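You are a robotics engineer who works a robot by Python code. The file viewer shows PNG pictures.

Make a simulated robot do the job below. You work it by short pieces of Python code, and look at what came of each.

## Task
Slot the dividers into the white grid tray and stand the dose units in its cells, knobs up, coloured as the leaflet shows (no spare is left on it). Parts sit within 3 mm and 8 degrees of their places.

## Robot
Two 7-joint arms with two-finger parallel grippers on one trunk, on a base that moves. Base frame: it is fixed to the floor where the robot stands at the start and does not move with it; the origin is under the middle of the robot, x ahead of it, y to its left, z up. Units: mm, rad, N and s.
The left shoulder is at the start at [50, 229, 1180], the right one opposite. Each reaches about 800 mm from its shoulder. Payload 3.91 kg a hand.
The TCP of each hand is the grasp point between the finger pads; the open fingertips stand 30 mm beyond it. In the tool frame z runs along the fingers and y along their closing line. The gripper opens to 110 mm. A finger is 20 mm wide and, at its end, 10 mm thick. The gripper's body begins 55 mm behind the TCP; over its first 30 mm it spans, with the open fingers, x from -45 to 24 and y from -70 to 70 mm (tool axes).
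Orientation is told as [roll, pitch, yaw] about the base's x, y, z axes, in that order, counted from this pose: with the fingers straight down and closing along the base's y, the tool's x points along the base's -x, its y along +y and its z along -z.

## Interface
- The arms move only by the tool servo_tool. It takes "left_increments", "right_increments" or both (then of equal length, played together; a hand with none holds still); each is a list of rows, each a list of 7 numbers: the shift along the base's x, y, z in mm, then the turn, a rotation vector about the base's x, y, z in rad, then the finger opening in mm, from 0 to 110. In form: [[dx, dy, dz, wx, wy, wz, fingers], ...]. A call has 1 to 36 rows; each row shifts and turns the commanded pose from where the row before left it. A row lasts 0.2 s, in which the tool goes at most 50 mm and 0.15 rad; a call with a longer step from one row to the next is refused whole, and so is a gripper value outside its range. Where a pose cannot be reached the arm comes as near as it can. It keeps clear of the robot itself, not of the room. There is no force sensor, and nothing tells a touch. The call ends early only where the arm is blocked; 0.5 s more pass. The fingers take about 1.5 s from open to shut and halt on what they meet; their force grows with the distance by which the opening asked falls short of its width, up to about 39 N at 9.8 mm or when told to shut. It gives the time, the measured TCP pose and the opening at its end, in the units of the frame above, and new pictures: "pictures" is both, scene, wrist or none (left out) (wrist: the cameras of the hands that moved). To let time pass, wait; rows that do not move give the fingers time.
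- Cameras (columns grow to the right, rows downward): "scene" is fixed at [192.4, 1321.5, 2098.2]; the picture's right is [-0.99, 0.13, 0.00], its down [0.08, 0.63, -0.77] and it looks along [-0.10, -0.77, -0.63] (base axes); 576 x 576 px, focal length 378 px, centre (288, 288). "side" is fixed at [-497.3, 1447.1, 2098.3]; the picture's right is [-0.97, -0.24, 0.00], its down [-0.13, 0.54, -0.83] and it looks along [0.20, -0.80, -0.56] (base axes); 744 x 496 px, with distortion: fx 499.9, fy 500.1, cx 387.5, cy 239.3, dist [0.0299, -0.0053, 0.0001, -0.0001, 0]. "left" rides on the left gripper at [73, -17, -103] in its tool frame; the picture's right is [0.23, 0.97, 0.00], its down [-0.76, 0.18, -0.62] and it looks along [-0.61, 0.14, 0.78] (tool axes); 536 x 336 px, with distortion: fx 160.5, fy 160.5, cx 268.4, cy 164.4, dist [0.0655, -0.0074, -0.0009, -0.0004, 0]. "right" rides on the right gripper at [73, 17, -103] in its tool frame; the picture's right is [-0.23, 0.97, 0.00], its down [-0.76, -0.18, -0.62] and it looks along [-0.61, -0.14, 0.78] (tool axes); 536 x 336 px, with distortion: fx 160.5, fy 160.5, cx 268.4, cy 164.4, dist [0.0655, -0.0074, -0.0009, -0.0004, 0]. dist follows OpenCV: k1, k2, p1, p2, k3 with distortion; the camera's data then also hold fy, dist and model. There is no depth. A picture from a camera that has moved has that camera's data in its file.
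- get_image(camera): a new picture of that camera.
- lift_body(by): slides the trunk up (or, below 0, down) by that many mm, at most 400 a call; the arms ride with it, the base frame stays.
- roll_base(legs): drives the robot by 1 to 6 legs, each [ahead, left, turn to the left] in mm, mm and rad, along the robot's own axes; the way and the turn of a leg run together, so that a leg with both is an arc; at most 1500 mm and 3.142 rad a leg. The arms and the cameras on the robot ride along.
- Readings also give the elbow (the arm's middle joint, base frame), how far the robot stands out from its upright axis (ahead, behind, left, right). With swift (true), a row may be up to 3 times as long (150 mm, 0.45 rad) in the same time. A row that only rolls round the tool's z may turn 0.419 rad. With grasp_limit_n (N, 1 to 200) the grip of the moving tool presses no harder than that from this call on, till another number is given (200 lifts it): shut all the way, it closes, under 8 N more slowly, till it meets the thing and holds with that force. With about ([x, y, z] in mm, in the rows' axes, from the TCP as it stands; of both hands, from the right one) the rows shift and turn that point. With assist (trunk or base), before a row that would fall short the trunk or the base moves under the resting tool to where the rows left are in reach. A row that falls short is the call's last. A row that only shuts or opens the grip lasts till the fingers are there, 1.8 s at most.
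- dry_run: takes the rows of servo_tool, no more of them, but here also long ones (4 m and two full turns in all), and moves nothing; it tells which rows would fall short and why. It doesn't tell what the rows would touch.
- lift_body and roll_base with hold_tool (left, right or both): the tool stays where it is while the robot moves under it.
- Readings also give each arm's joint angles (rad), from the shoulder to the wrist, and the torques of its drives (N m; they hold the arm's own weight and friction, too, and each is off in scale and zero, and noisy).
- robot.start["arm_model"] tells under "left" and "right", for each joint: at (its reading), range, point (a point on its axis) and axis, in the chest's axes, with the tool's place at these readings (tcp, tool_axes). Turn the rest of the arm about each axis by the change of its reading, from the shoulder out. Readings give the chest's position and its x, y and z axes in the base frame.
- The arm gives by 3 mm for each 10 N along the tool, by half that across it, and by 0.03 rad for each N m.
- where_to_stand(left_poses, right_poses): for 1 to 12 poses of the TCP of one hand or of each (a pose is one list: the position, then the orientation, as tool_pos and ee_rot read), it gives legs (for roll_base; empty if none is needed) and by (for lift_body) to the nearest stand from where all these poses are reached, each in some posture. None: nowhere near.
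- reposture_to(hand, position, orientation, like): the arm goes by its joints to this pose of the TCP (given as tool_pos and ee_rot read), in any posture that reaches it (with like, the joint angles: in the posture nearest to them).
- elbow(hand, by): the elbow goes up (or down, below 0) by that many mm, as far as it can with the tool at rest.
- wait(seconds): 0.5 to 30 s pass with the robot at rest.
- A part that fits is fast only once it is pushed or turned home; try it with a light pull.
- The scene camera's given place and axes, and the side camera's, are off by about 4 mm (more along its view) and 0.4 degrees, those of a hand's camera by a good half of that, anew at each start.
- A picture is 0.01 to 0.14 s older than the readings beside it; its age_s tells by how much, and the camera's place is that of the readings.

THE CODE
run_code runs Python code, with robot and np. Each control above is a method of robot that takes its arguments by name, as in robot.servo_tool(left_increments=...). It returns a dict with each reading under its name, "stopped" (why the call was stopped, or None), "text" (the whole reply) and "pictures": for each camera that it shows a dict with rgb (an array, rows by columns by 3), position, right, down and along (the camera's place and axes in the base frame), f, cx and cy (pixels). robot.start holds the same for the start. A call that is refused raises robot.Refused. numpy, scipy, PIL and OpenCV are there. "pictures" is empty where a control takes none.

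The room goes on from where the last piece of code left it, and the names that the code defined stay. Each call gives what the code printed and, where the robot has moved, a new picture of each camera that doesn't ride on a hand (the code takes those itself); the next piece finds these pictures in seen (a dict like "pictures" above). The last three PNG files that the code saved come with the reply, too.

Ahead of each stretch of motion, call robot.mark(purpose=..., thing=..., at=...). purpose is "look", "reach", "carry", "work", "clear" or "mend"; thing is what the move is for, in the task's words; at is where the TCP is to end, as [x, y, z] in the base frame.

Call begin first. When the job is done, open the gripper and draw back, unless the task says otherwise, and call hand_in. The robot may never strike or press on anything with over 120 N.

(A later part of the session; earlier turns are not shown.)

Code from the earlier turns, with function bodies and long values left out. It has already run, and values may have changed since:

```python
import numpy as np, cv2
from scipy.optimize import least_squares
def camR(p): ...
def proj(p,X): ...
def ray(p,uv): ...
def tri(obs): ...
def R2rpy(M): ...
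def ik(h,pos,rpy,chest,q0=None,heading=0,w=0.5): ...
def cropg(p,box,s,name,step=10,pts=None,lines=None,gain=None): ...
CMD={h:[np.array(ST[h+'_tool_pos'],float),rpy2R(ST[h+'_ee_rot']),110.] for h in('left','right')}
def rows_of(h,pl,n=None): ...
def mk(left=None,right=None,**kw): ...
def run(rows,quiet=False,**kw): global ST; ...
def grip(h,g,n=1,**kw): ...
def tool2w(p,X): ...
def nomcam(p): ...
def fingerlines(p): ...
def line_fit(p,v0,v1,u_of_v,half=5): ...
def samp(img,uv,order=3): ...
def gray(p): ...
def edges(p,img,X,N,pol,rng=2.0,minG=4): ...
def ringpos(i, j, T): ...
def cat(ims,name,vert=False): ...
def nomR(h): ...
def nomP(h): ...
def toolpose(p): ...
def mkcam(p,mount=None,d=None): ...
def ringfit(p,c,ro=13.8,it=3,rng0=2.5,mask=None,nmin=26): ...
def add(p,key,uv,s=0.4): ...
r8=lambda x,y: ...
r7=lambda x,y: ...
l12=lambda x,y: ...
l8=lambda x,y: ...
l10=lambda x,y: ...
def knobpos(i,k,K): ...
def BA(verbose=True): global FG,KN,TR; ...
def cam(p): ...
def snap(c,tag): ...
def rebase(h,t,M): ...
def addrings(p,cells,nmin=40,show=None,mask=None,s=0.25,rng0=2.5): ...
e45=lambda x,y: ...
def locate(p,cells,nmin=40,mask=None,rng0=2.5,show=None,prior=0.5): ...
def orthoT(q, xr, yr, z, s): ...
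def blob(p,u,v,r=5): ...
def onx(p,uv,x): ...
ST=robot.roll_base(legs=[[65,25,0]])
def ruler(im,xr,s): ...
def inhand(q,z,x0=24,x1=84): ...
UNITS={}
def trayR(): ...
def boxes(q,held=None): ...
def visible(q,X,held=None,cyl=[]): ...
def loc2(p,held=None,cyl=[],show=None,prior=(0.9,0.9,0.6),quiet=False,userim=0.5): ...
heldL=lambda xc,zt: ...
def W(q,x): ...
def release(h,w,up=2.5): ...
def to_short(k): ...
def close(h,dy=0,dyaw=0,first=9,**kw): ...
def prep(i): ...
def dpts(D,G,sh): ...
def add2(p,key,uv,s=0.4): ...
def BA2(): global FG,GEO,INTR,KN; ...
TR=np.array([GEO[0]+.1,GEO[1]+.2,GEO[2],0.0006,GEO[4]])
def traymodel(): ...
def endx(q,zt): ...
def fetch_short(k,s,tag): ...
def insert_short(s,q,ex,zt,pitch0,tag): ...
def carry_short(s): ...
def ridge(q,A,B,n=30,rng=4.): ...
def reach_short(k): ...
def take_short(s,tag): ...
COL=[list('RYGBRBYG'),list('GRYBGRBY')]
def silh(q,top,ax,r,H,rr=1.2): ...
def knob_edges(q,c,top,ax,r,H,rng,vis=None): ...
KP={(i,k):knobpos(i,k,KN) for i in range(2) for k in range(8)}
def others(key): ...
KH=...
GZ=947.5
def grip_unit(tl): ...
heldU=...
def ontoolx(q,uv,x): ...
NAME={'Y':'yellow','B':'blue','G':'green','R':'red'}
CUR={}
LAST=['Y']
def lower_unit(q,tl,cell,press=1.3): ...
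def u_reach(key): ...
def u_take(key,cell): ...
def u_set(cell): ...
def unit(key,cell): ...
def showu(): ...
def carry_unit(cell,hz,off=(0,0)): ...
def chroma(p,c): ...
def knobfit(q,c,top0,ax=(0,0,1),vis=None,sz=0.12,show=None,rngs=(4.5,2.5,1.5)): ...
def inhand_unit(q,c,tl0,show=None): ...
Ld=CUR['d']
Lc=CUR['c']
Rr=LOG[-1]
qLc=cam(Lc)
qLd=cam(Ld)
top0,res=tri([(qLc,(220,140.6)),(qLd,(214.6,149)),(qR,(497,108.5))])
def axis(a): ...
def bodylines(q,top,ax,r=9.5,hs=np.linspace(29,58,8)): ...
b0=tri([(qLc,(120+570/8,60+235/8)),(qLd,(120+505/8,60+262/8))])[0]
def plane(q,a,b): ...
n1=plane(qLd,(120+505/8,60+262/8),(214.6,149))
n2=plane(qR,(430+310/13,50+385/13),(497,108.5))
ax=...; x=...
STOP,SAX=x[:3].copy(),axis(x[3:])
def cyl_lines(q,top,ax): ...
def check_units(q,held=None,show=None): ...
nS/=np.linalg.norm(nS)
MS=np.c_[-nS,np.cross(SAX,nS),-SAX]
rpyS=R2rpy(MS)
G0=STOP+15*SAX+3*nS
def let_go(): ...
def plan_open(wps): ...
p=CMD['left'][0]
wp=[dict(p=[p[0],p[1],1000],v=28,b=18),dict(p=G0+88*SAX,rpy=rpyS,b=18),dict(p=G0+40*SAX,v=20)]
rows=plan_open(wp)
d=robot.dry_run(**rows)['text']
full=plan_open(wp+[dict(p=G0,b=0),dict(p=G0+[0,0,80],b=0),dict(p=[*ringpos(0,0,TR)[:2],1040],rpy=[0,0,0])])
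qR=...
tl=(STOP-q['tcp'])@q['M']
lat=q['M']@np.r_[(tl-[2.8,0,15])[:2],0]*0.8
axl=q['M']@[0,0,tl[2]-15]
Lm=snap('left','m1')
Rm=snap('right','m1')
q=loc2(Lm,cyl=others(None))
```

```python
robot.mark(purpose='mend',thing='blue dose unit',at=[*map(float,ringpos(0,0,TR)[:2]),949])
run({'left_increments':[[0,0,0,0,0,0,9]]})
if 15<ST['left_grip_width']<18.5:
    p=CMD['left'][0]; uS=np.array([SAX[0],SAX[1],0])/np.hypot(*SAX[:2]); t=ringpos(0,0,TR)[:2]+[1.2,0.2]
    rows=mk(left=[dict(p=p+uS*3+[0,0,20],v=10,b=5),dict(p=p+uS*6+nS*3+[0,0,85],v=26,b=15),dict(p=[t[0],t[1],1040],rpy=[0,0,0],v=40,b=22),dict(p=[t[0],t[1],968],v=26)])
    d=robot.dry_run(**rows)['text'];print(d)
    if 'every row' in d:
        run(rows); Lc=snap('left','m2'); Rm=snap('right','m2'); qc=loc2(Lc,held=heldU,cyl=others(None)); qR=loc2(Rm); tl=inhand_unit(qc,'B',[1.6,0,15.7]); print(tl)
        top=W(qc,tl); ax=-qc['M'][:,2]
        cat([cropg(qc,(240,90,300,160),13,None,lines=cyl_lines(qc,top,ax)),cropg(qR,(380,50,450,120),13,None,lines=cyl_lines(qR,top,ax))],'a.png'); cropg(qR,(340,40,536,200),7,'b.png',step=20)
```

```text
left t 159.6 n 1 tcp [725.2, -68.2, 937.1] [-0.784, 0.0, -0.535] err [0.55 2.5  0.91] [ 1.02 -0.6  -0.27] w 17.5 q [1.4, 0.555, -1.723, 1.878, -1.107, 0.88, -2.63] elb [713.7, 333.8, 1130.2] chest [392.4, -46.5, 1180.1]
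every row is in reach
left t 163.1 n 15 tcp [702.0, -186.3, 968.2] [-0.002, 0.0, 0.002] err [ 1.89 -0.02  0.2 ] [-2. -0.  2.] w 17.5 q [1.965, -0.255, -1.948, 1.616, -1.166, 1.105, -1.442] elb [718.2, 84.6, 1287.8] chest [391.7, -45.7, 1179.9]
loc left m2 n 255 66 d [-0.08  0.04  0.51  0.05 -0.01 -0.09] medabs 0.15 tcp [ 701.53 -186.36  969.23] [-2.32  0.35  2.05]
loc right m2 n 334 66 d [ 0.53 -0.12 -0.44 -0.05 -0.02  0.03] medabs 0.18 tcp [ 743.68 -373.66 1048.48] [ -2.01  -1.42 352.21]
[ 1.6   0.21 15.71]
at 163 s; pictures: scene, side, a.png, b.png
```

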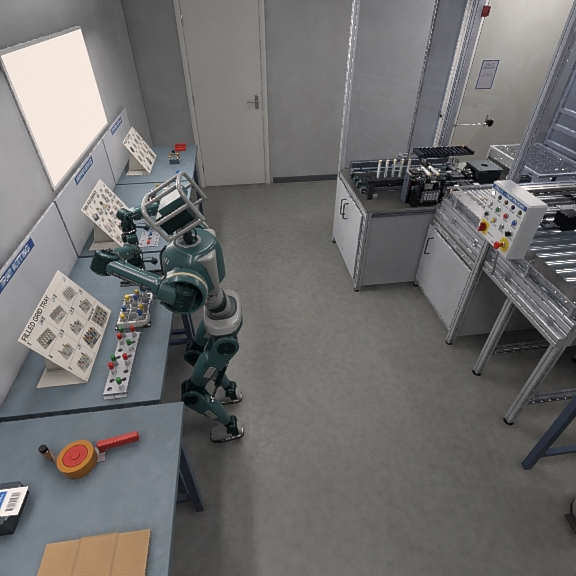

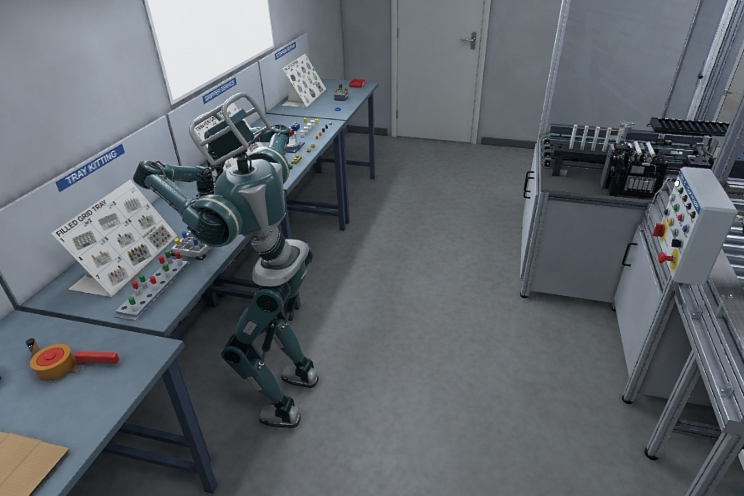

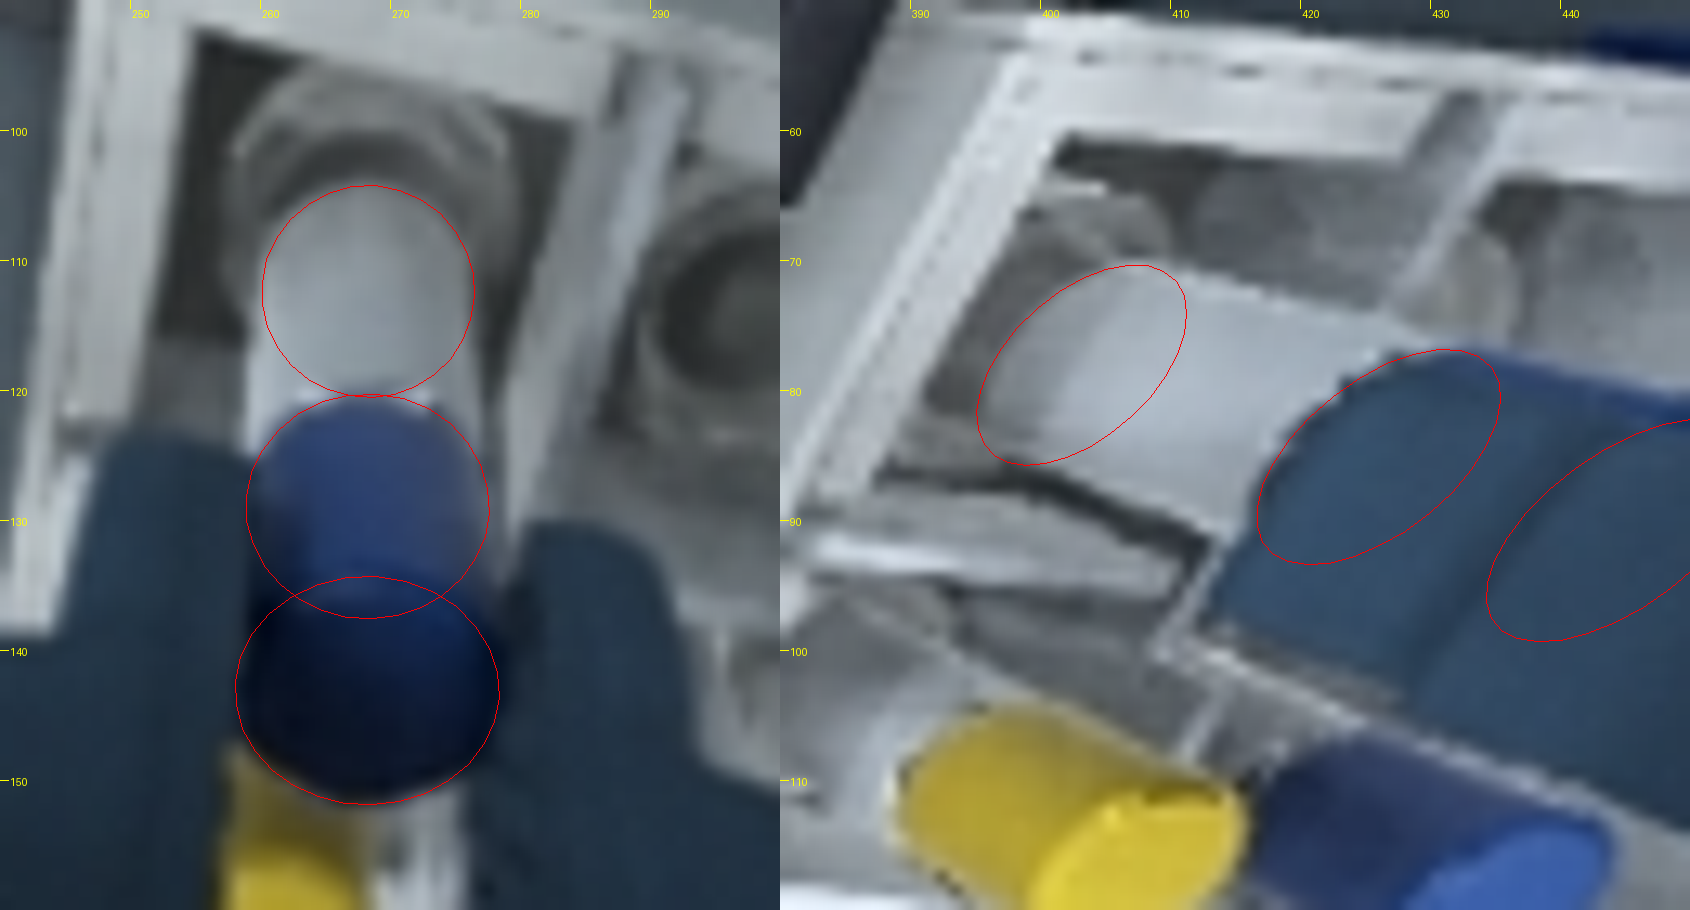

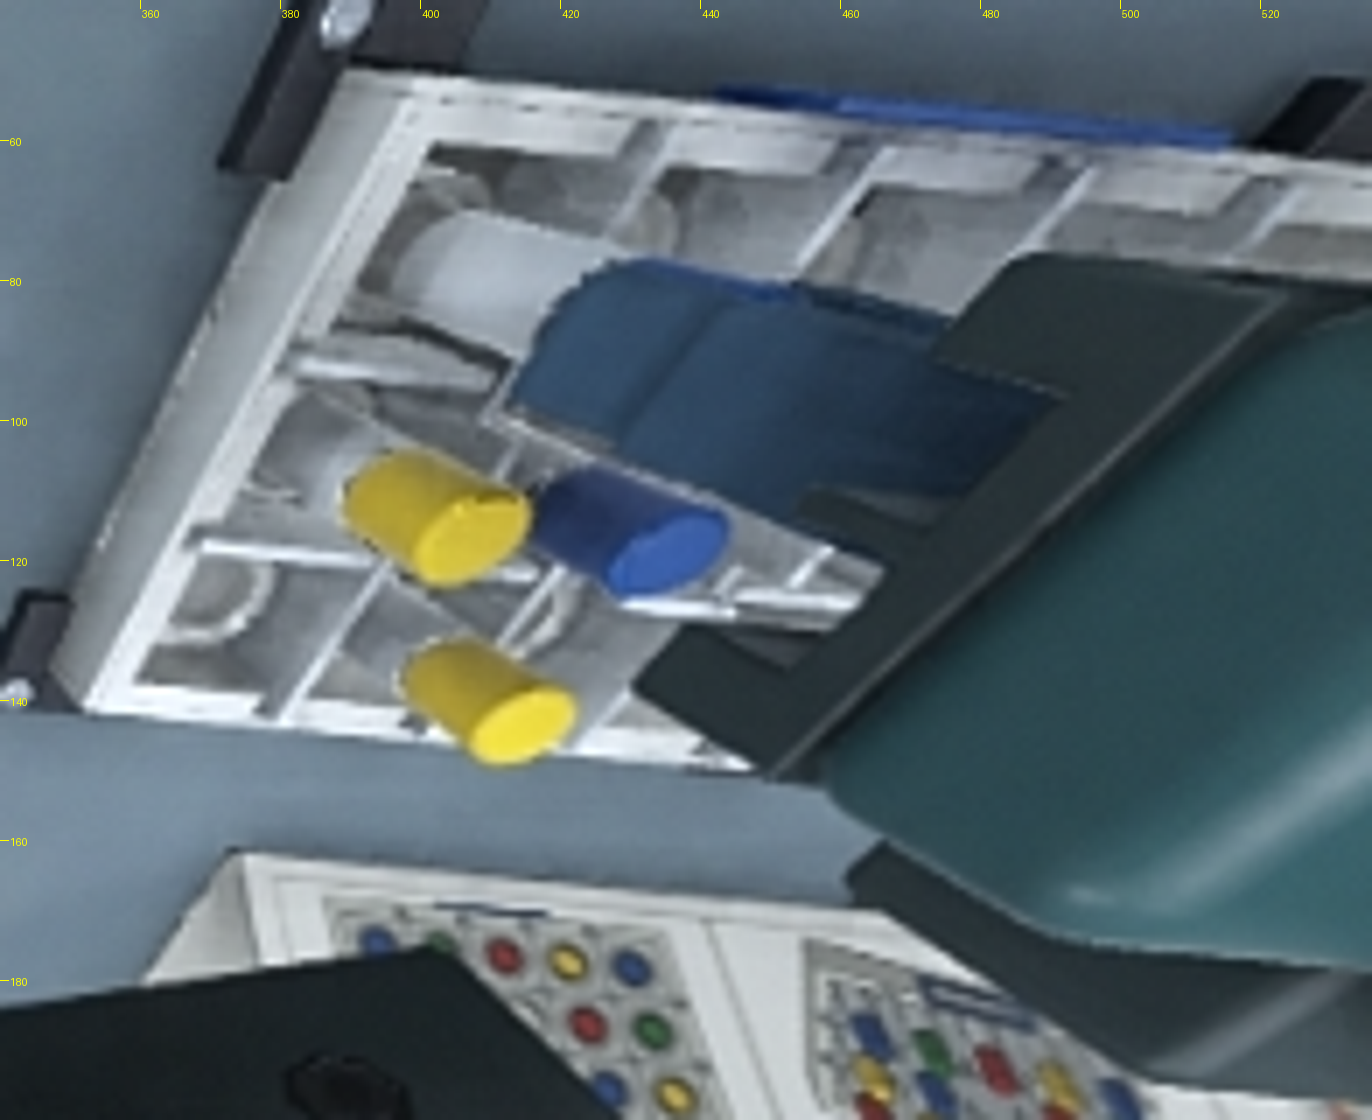

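```python
CUR['t1']=tl
print(u_set((0,0)))
def u_reach(key):
    c=COL[key[0]][key[1]]; p=CMD['left'][0]; t=KP[key]
    rows=plan_open([dict(p=[p[0],p[1],1000],v=26,b=20),dict(p=[t[0]-.5,t[1]-.4,1000],v=44,b=22),dict(p=[t[0]-.5,t[1]-.4,GZ],v=22)]); d=robot.dry_run(**rows)['text']
    if 'every row' not in d: print(d); return False
    if not let_go(): print('not open',ST['left_grip_width']); return False
    robot.mark(purpose='reach',thing=NAME[c]+' dose unit',at=[t[0],t[1],GZ]); run(rows,quiet=True); return not ST['stopped']
print(np.array(plan_open([dict(p=[*CMD['left'][0][:2],1000],v=26,b=20),dict(p=[759,69,1000],v=44,b=22),dict(p=[759,69,GZ],v=22)])['left_increments']))
showu()
```

```text
loc left c n 257 69 d [-0.08  0.04  0.51  0.05 -0.   -0.1 ] medabs 0.16 tcp [ 701.53 -186.35  969.23] [-2.32  0.36  2.03]
inhand [ 1.6   0.21 15.71] [ 1.59  0.23 15.71] w 17.5
bottom [ 699.91 -186.4   884.52] corr [ -0.99  -0.08 -21.42]
set: top [ 698.75 -185.77  933.16] off [-0.17  0.71] inhand [ 1.43  0.15 15.76] err [0.68 0.56 1.52] [-2. -0.  2.] t 164.1
True
[[  0.     0.    14.48   0.     0.     0.    27.  ]
 [  0.17   0.71  25.82   0.     0.     0.    27.  ]
 [  7.2   30.71  13.12   0.     0.     0.    27.  ]
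 [  9.84  41.97   0.     0.     0.     0.    27.  ]
 [  9.84  41.97   0.     0.     0.     0.    27.  ]
 [  9.84  41.97   0.     0.     0.     0.    27.  ]
 [  9.84  41.97   0.     0.     0.     0.    27.  ]
 [  9.47  40.38  -0.46   0.     0.     0.    27.  ]
 [  3.67  15.67 -20.64   0.     0.     0.    27.  ]
 [  0.     0.02 -21.07   0.     0.     0.    27.  ]
 [  0.     0.   -10.33   0.     0.     0.    27.  ]]
at 164 s; pictures: scene, side, a.png, b.png
```

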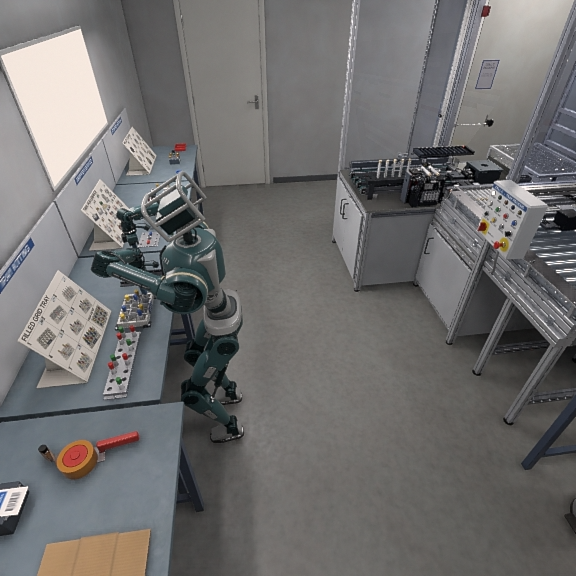

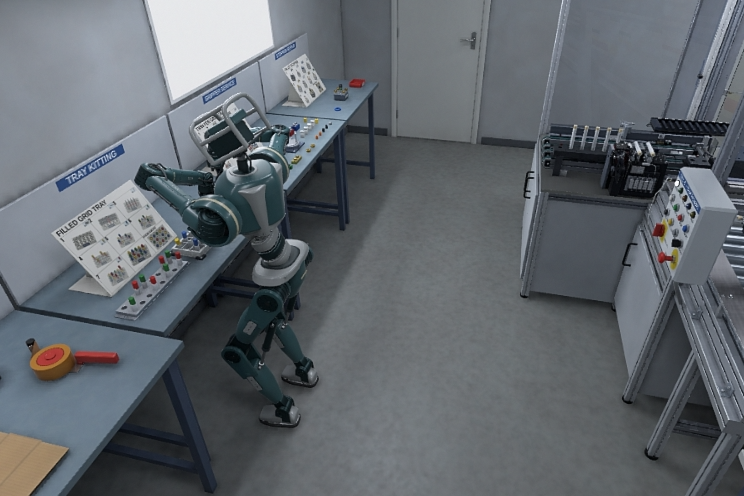

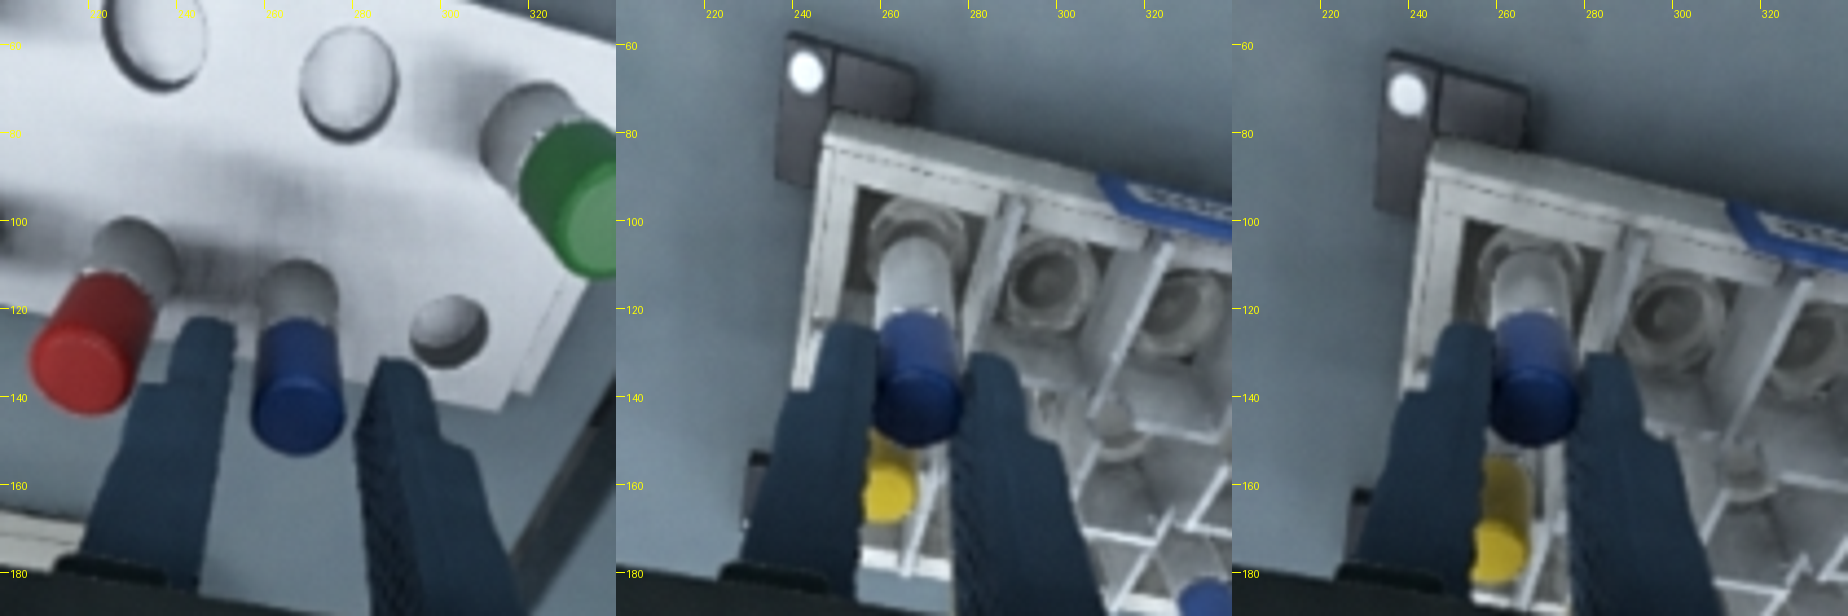

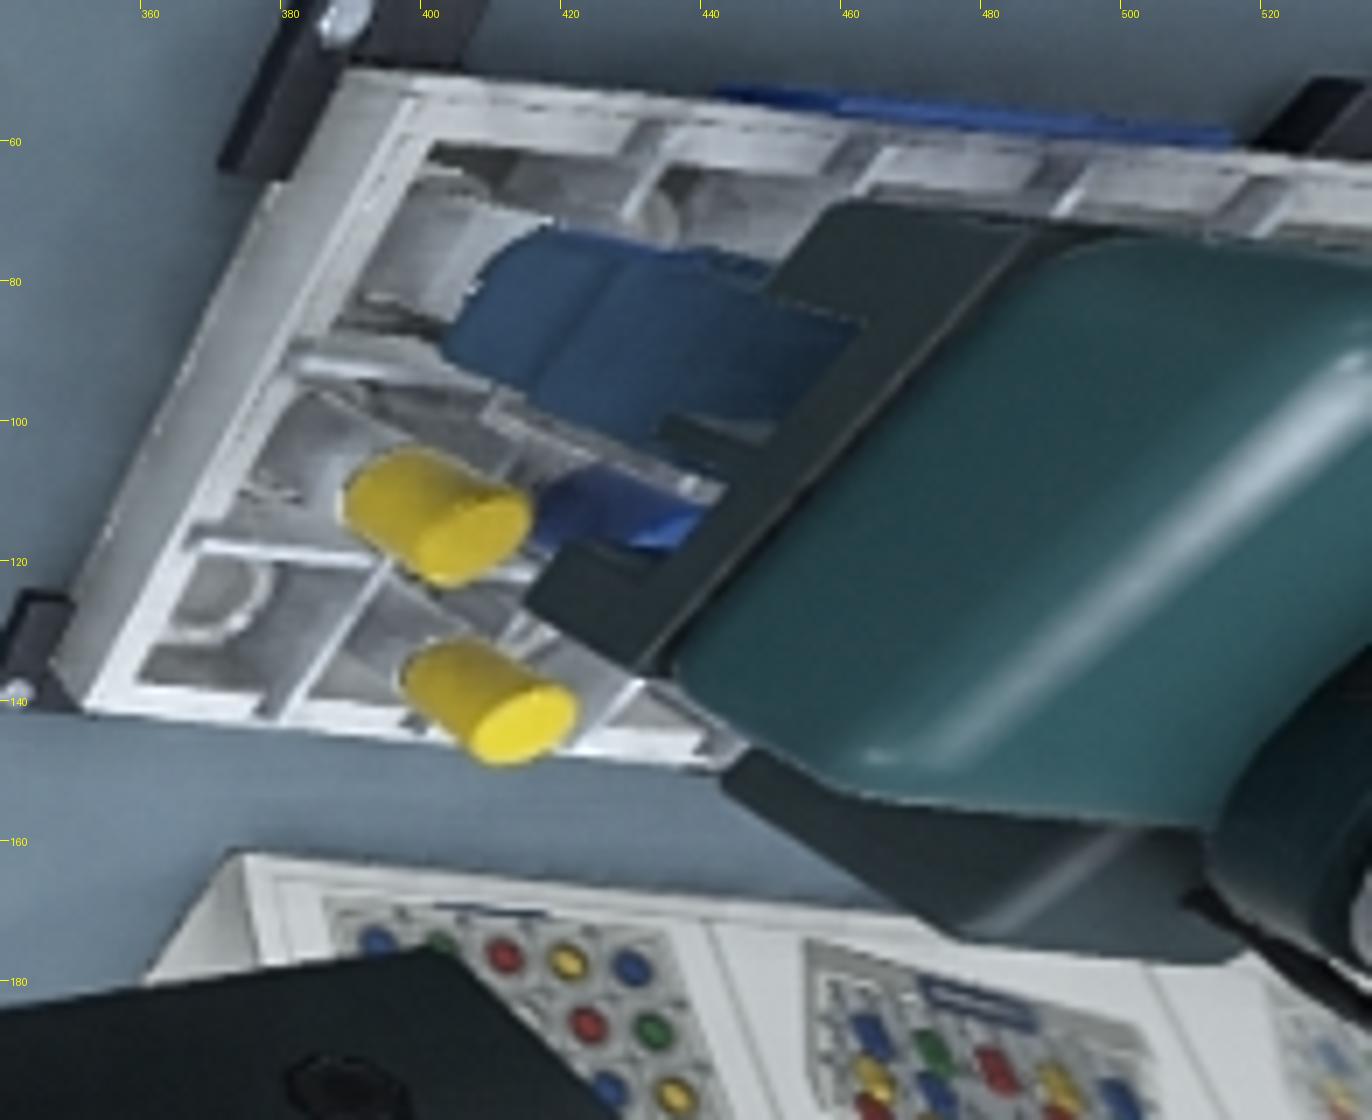

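```python
def verify(cell):
    Rr=snap('right','v'); q=loc2(Rr,quiet=True); c=UNITS[cell]; t0=np.r_[ringpos(*cell,TR)[:2],933.4]; uv=proj(q,t0)[0]
    if uv[0]>525: print('verify',cell,'out of view'); return True
    del UNITS[cell]; top,n,e=knobfit(q,c,t0,vis=lambda X:visible(q,X)); UNITS[cell]=c
    print('verify',cell,None if top is None else (top-t0)[:2],n,round(e,2)); return top is not None and np.hypot(*(top-t0)[:2])<2.5 and e<.5
def unit(key,cell):
    last=list(UNITS)[-1] if 'LASTCELL' not in globals() else LASTCELL
    ok=u_reach(key) and verify(last) and u_take(key,cell) and u_set(cell); print('OK' if ok else 'PAUSED',cell); globals()['LASTCELL']=cell; return ok
LASTCELL=(0,0)
unit((1,0),(2,2)) and unit((0,2),(1,4)); showu()
```

```text
verify (0, 0) [-0.74  0.42] 54 0.18
G (1, 0) -> (2, 2) knob in tool [-0.35 -0.85 12.28] 44 0.12 err [-1.5   2.52 -1.2 ] [ 1.  1. -0.]
loc left c n 354 219 d [-0.28  0.13 -0.06  0.04  0.02  1.74] medabs 0.12 tcp [ 776.8  -110.07  963.1 ] [-0.1  -0.38  0.78]
inhand [ 0.99  0.04 12.44] [ 0.88  0.14 12.59] w 17.5
bottom [ 775.95 -109.93  881.51] corr [ -1.57  -0.56 -18.41]
set: top [ 773.4  -110.86  934.13] off [-0.98 -0.37] inhand [ 0.76  0.02 12.78] err [-0.4   1.05  1.31] [ 0. -0. -1.] t 172.2
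OK (2, 2)
verify (2, 2) [-0.23 -0.21] 38 0.28
G (0, 2) -> (1, 4) knob in tool [ 1.78 -1.24 13.4 ] 43 0.1 err [2.3  3.18 0.3 ] [-0. -2. -1.]
loc left c n 337 147 d [ 0.45 -0.6   0.88 -0.04 -0.05 -0.02] medabs 0.12 tcp [739.35 -34.42 965.06] [ 0.15 -0.89 -0.82]
inhand [ 1.79  0.22 13.45] [ 1.62 -0.01 13.56] w 17.3
bottom [737.81 -34.25 882.5 ] corr [ -1.56  -0.63 -19.4 ]
set: top [735.83 -35.   933.9 ] off [-0.41 -0.11] inhand [ 1.5   0.24 13.65] err [-0.08  0.22  3.9 ] [ 3. -3.  0.] t 180.1
OK (1, 4)
at 180 s; pictures: scene, side, a.png, b.png
```

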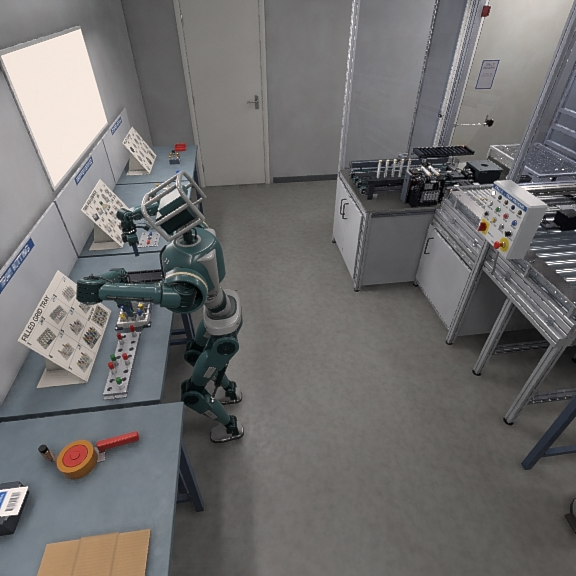

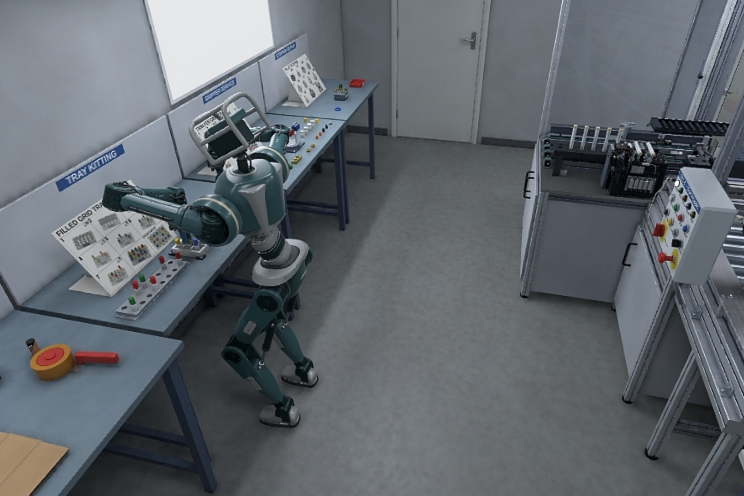

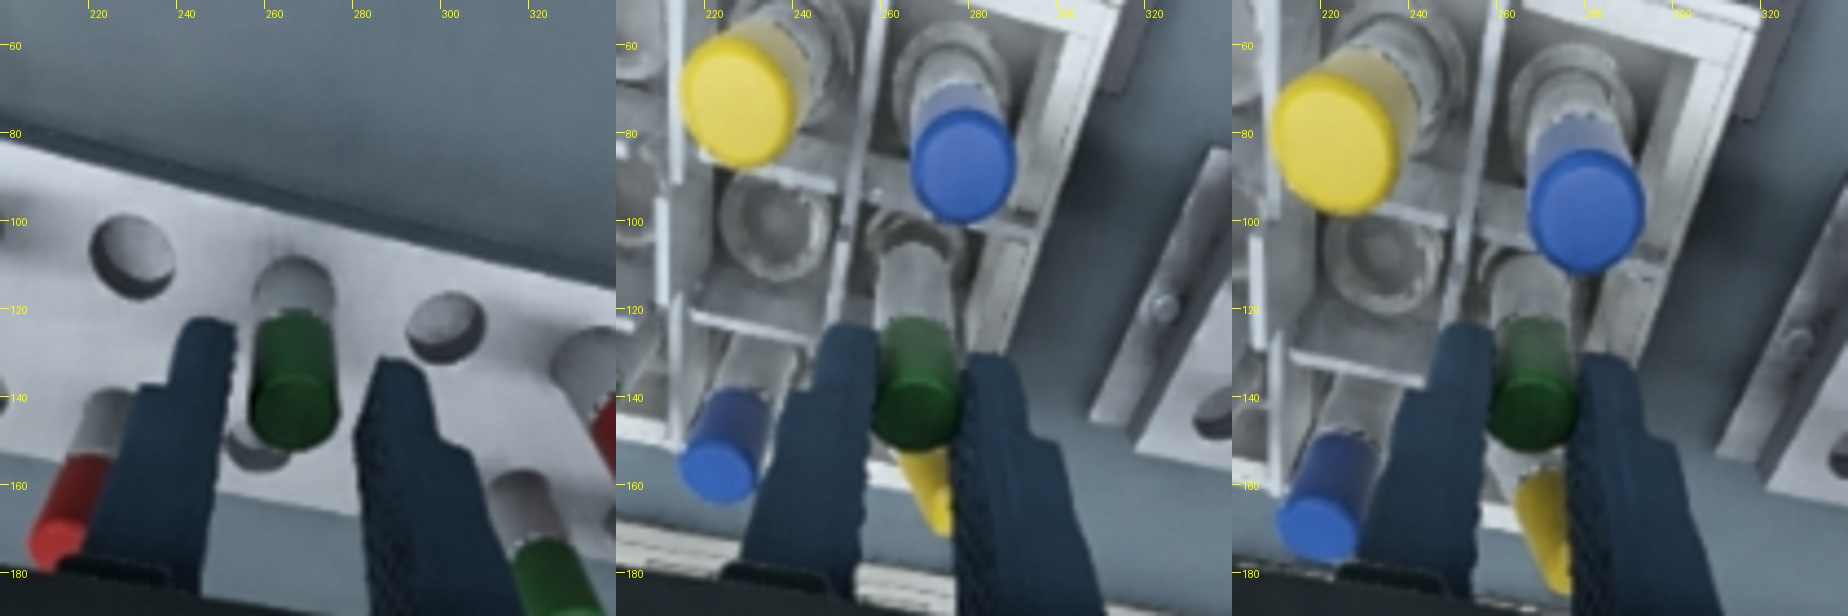

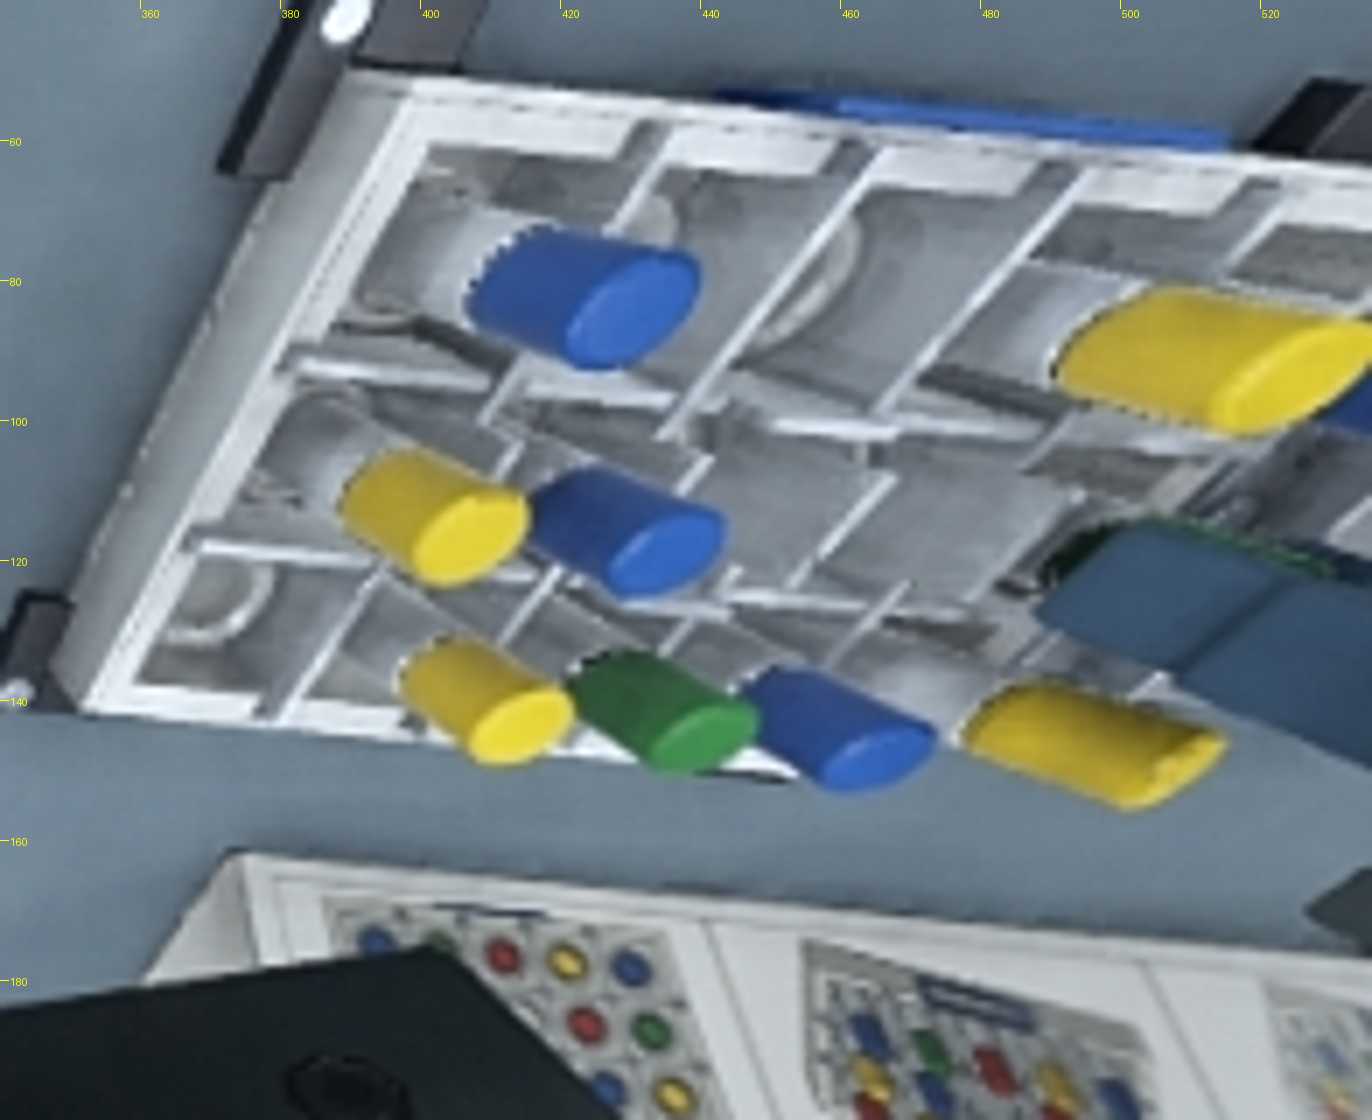

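```python
CMD['left'][0]=CMD['left'][0]+[0.5,0.7,0]
unit((1,4),(0,1)) and unit((0,0),(2,0)); showu()
```

```text
verify (1, 4) [ 0.19 -0.38] 52 0.2
G (1, 4) -> (0, 1) knob in tool [ 0.65  0.2  13.2 ] 54 0.18 err [-0.1   0.84  0.7 ] [ 3. -1.  0.]
loc left c n 235 42 d [ 0.2  -0.05 -0.26 -0.03 -0.01 -0.01] medabs 0.1 tcp [ 698.88 -147.54  963.13] [ 2.58 -0.67  0.59]
inhand [ 0.54  0.06 13.37] [ 0.7   0.08 13.43] w 17.2
bottom [ 698.24 -147.18  880.71] corr [  0.54  -1.44 -17.6 ]
set: top [ 699.21 -149.27  933.64] off [ 0.43 -0.65] inhand [ 0.36  0.1  13.55] err [-0.86  1.06  1.  ] [ 3. -3.  0.] t 188.5
OK (0, 1)
verify (0, 1) [0.5  0.12] 45 0.1
R (0, 0) -> (2, 0) knob in tool [-0.12  0.37 13.55] 54 0.1 err [-0.8   2.62  0.9 ] [ 3. -1.  0.]
loc left c n 288 102 d [-0.14  0.03  0.18  0.01  0.05  0.03] medabs 0.18 tcp [ 774.34 -186.26  964.2 ] [ 3.25 -2.51 -0.15]
inhand [ 0.2   0.07 13.64] [ 0.25 -0.04 13.66] w 17.2
bottom [ 774.29 -185.84  881.54] corr [  0.35  -0.38 -18.44]
set: top [ 774.81 -186.55  934.2 ] off [ 0.16 -0.34] inhand [ 0.21 -0.07 13.72] err [1.01 0.3  1.84] [ 3. -3.  0.] t 196.0
OK (2, 0)
at 196 s; pictures: scene, side, a.png, b.png
```

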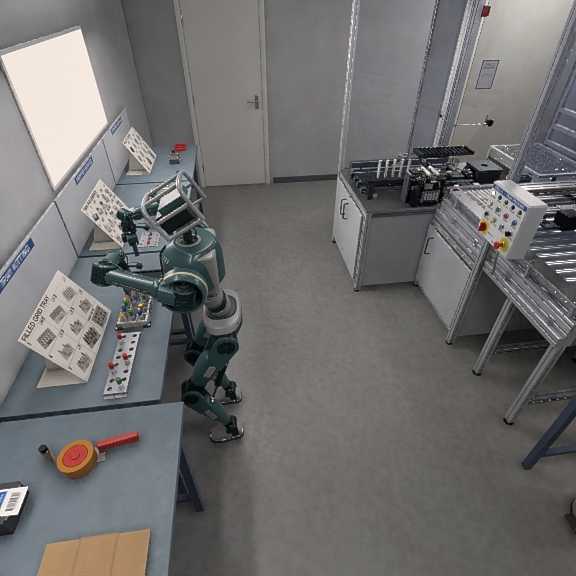

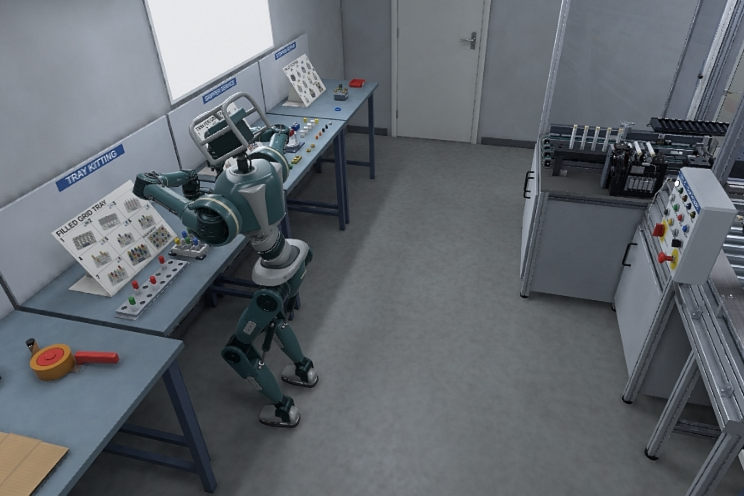

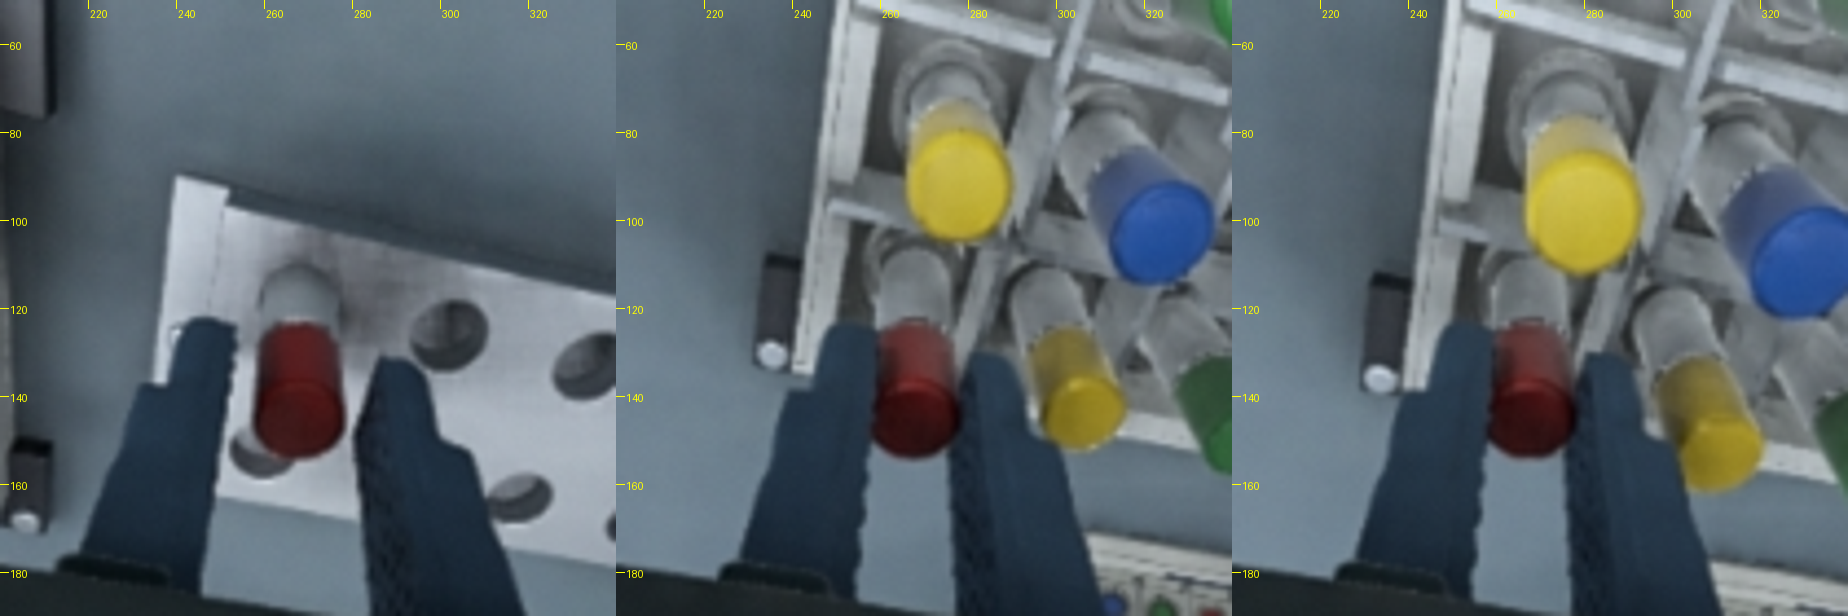

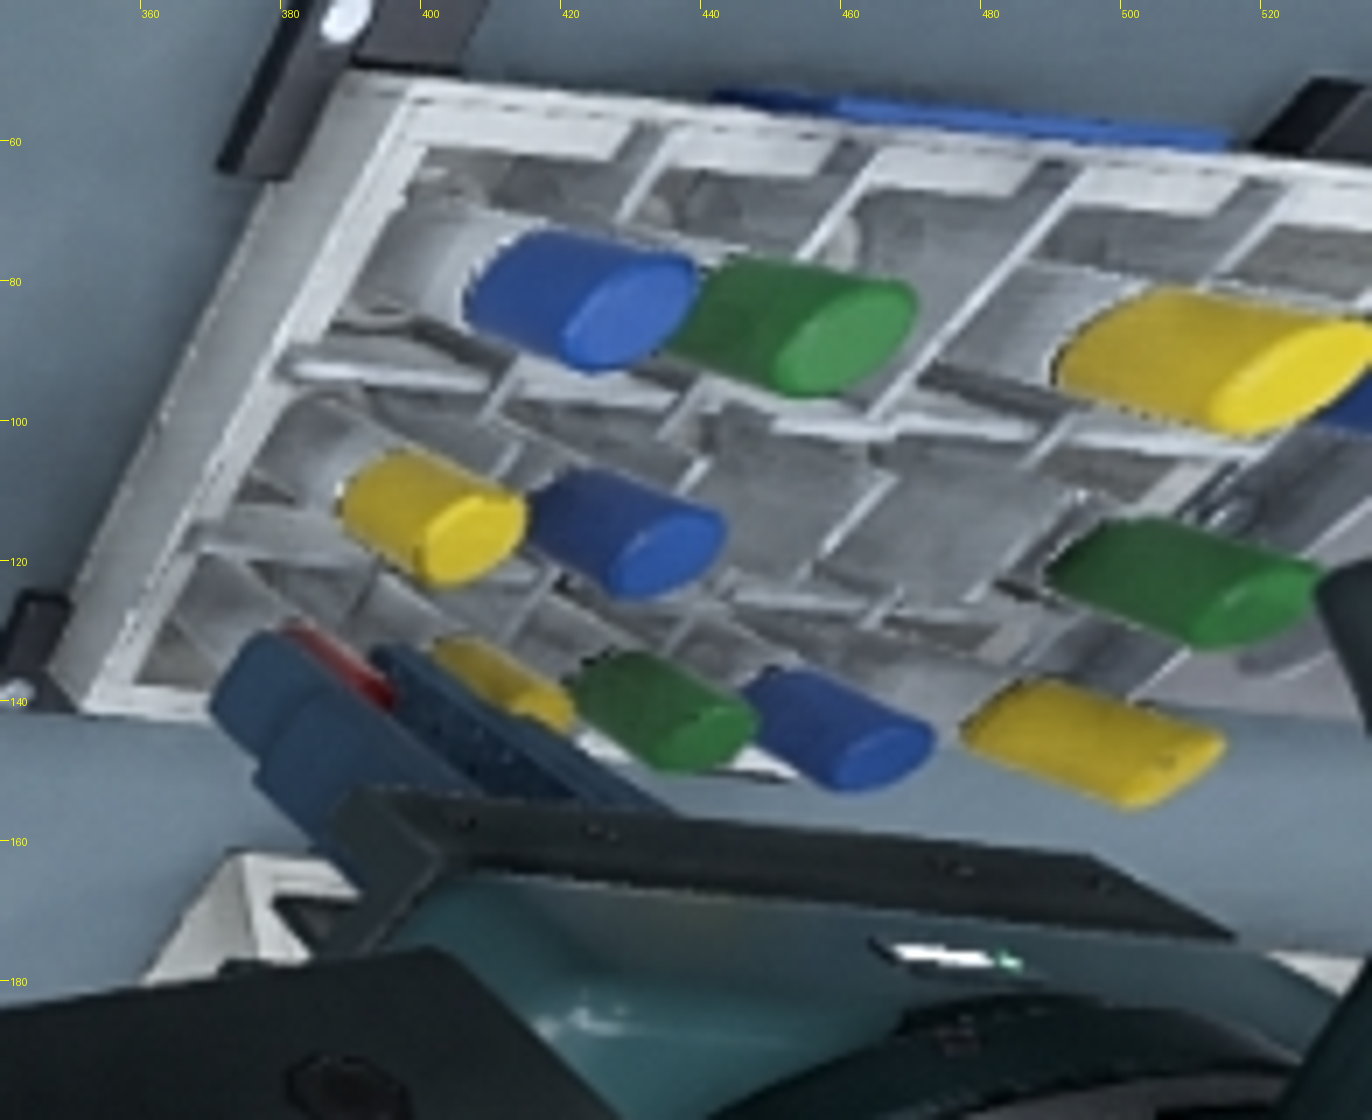

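```python
unit((1,1),(1,3)) and unit((0,4),(0,2)); showu()
```

```text
verify (2, 0) [1.13 0.41] 53 0.16
R (1, 1) -> (1, 3) knob in tool [-0.16 -0.03 13.1 ] 54 0.19 err [0.1  0.85 0.1 ] [ 3. -1.  0.]
loc left c n 305 112 d [-0.17  0.09 -0.03  0.04 -0.02 -0.28] medabs 0.15 tcp [734.37 -73.08 963.4 ] [ 2.38 -1.79  0.05]
inhand [-0.22 -0.02 13.16] [-0.4  0.1 13.3] w 17.1
bottom [734.92 -72.73 881.1 ] corr [  1.46  -0.02 -18.  ]
set: top [736.78 -72.96 933.58] off [ 0.4  -0.21] inhand [-0.58  0.05 13.46] err [-1.61  0.67  1.2 ] [ 3. -1.  0.] t 203.7
OK (1, 3)
verify (1, 3) [0.71 0.24] 54 0.19
R (0, 4) -> (0, 2) knob in tool [ 1.13  0.07 12.96] 54 0.11 err [ 0.2   1.04 -0.7 ] [ 1. -3.  0.]
loc left c n 192 32 d [ 0.17 -0.29  0.25 -0.01 -0.01 -0.11] medabs 0.19 tcp [ 699.72 -111.29  965.38] [ 3.25 -2.83 -0.57]
inhand [ 1.19  0.02 13.  ] [ 1.17  0.13 12.99] w 16.9
bottom [ 698.78 -110.87  883.39] corr [ -0.13   0.12 -20.29]
set: top [ 698.21 -110.97  934.28] off [-0.44 -0.22] inhand [ 1.37  0.03 12.93] err [0.8  0.03 3.59] [-0. -4. -1.] t 212.3
OK (0, 2)
at 212 s; pictures: scene, side, a.png, b.png
```

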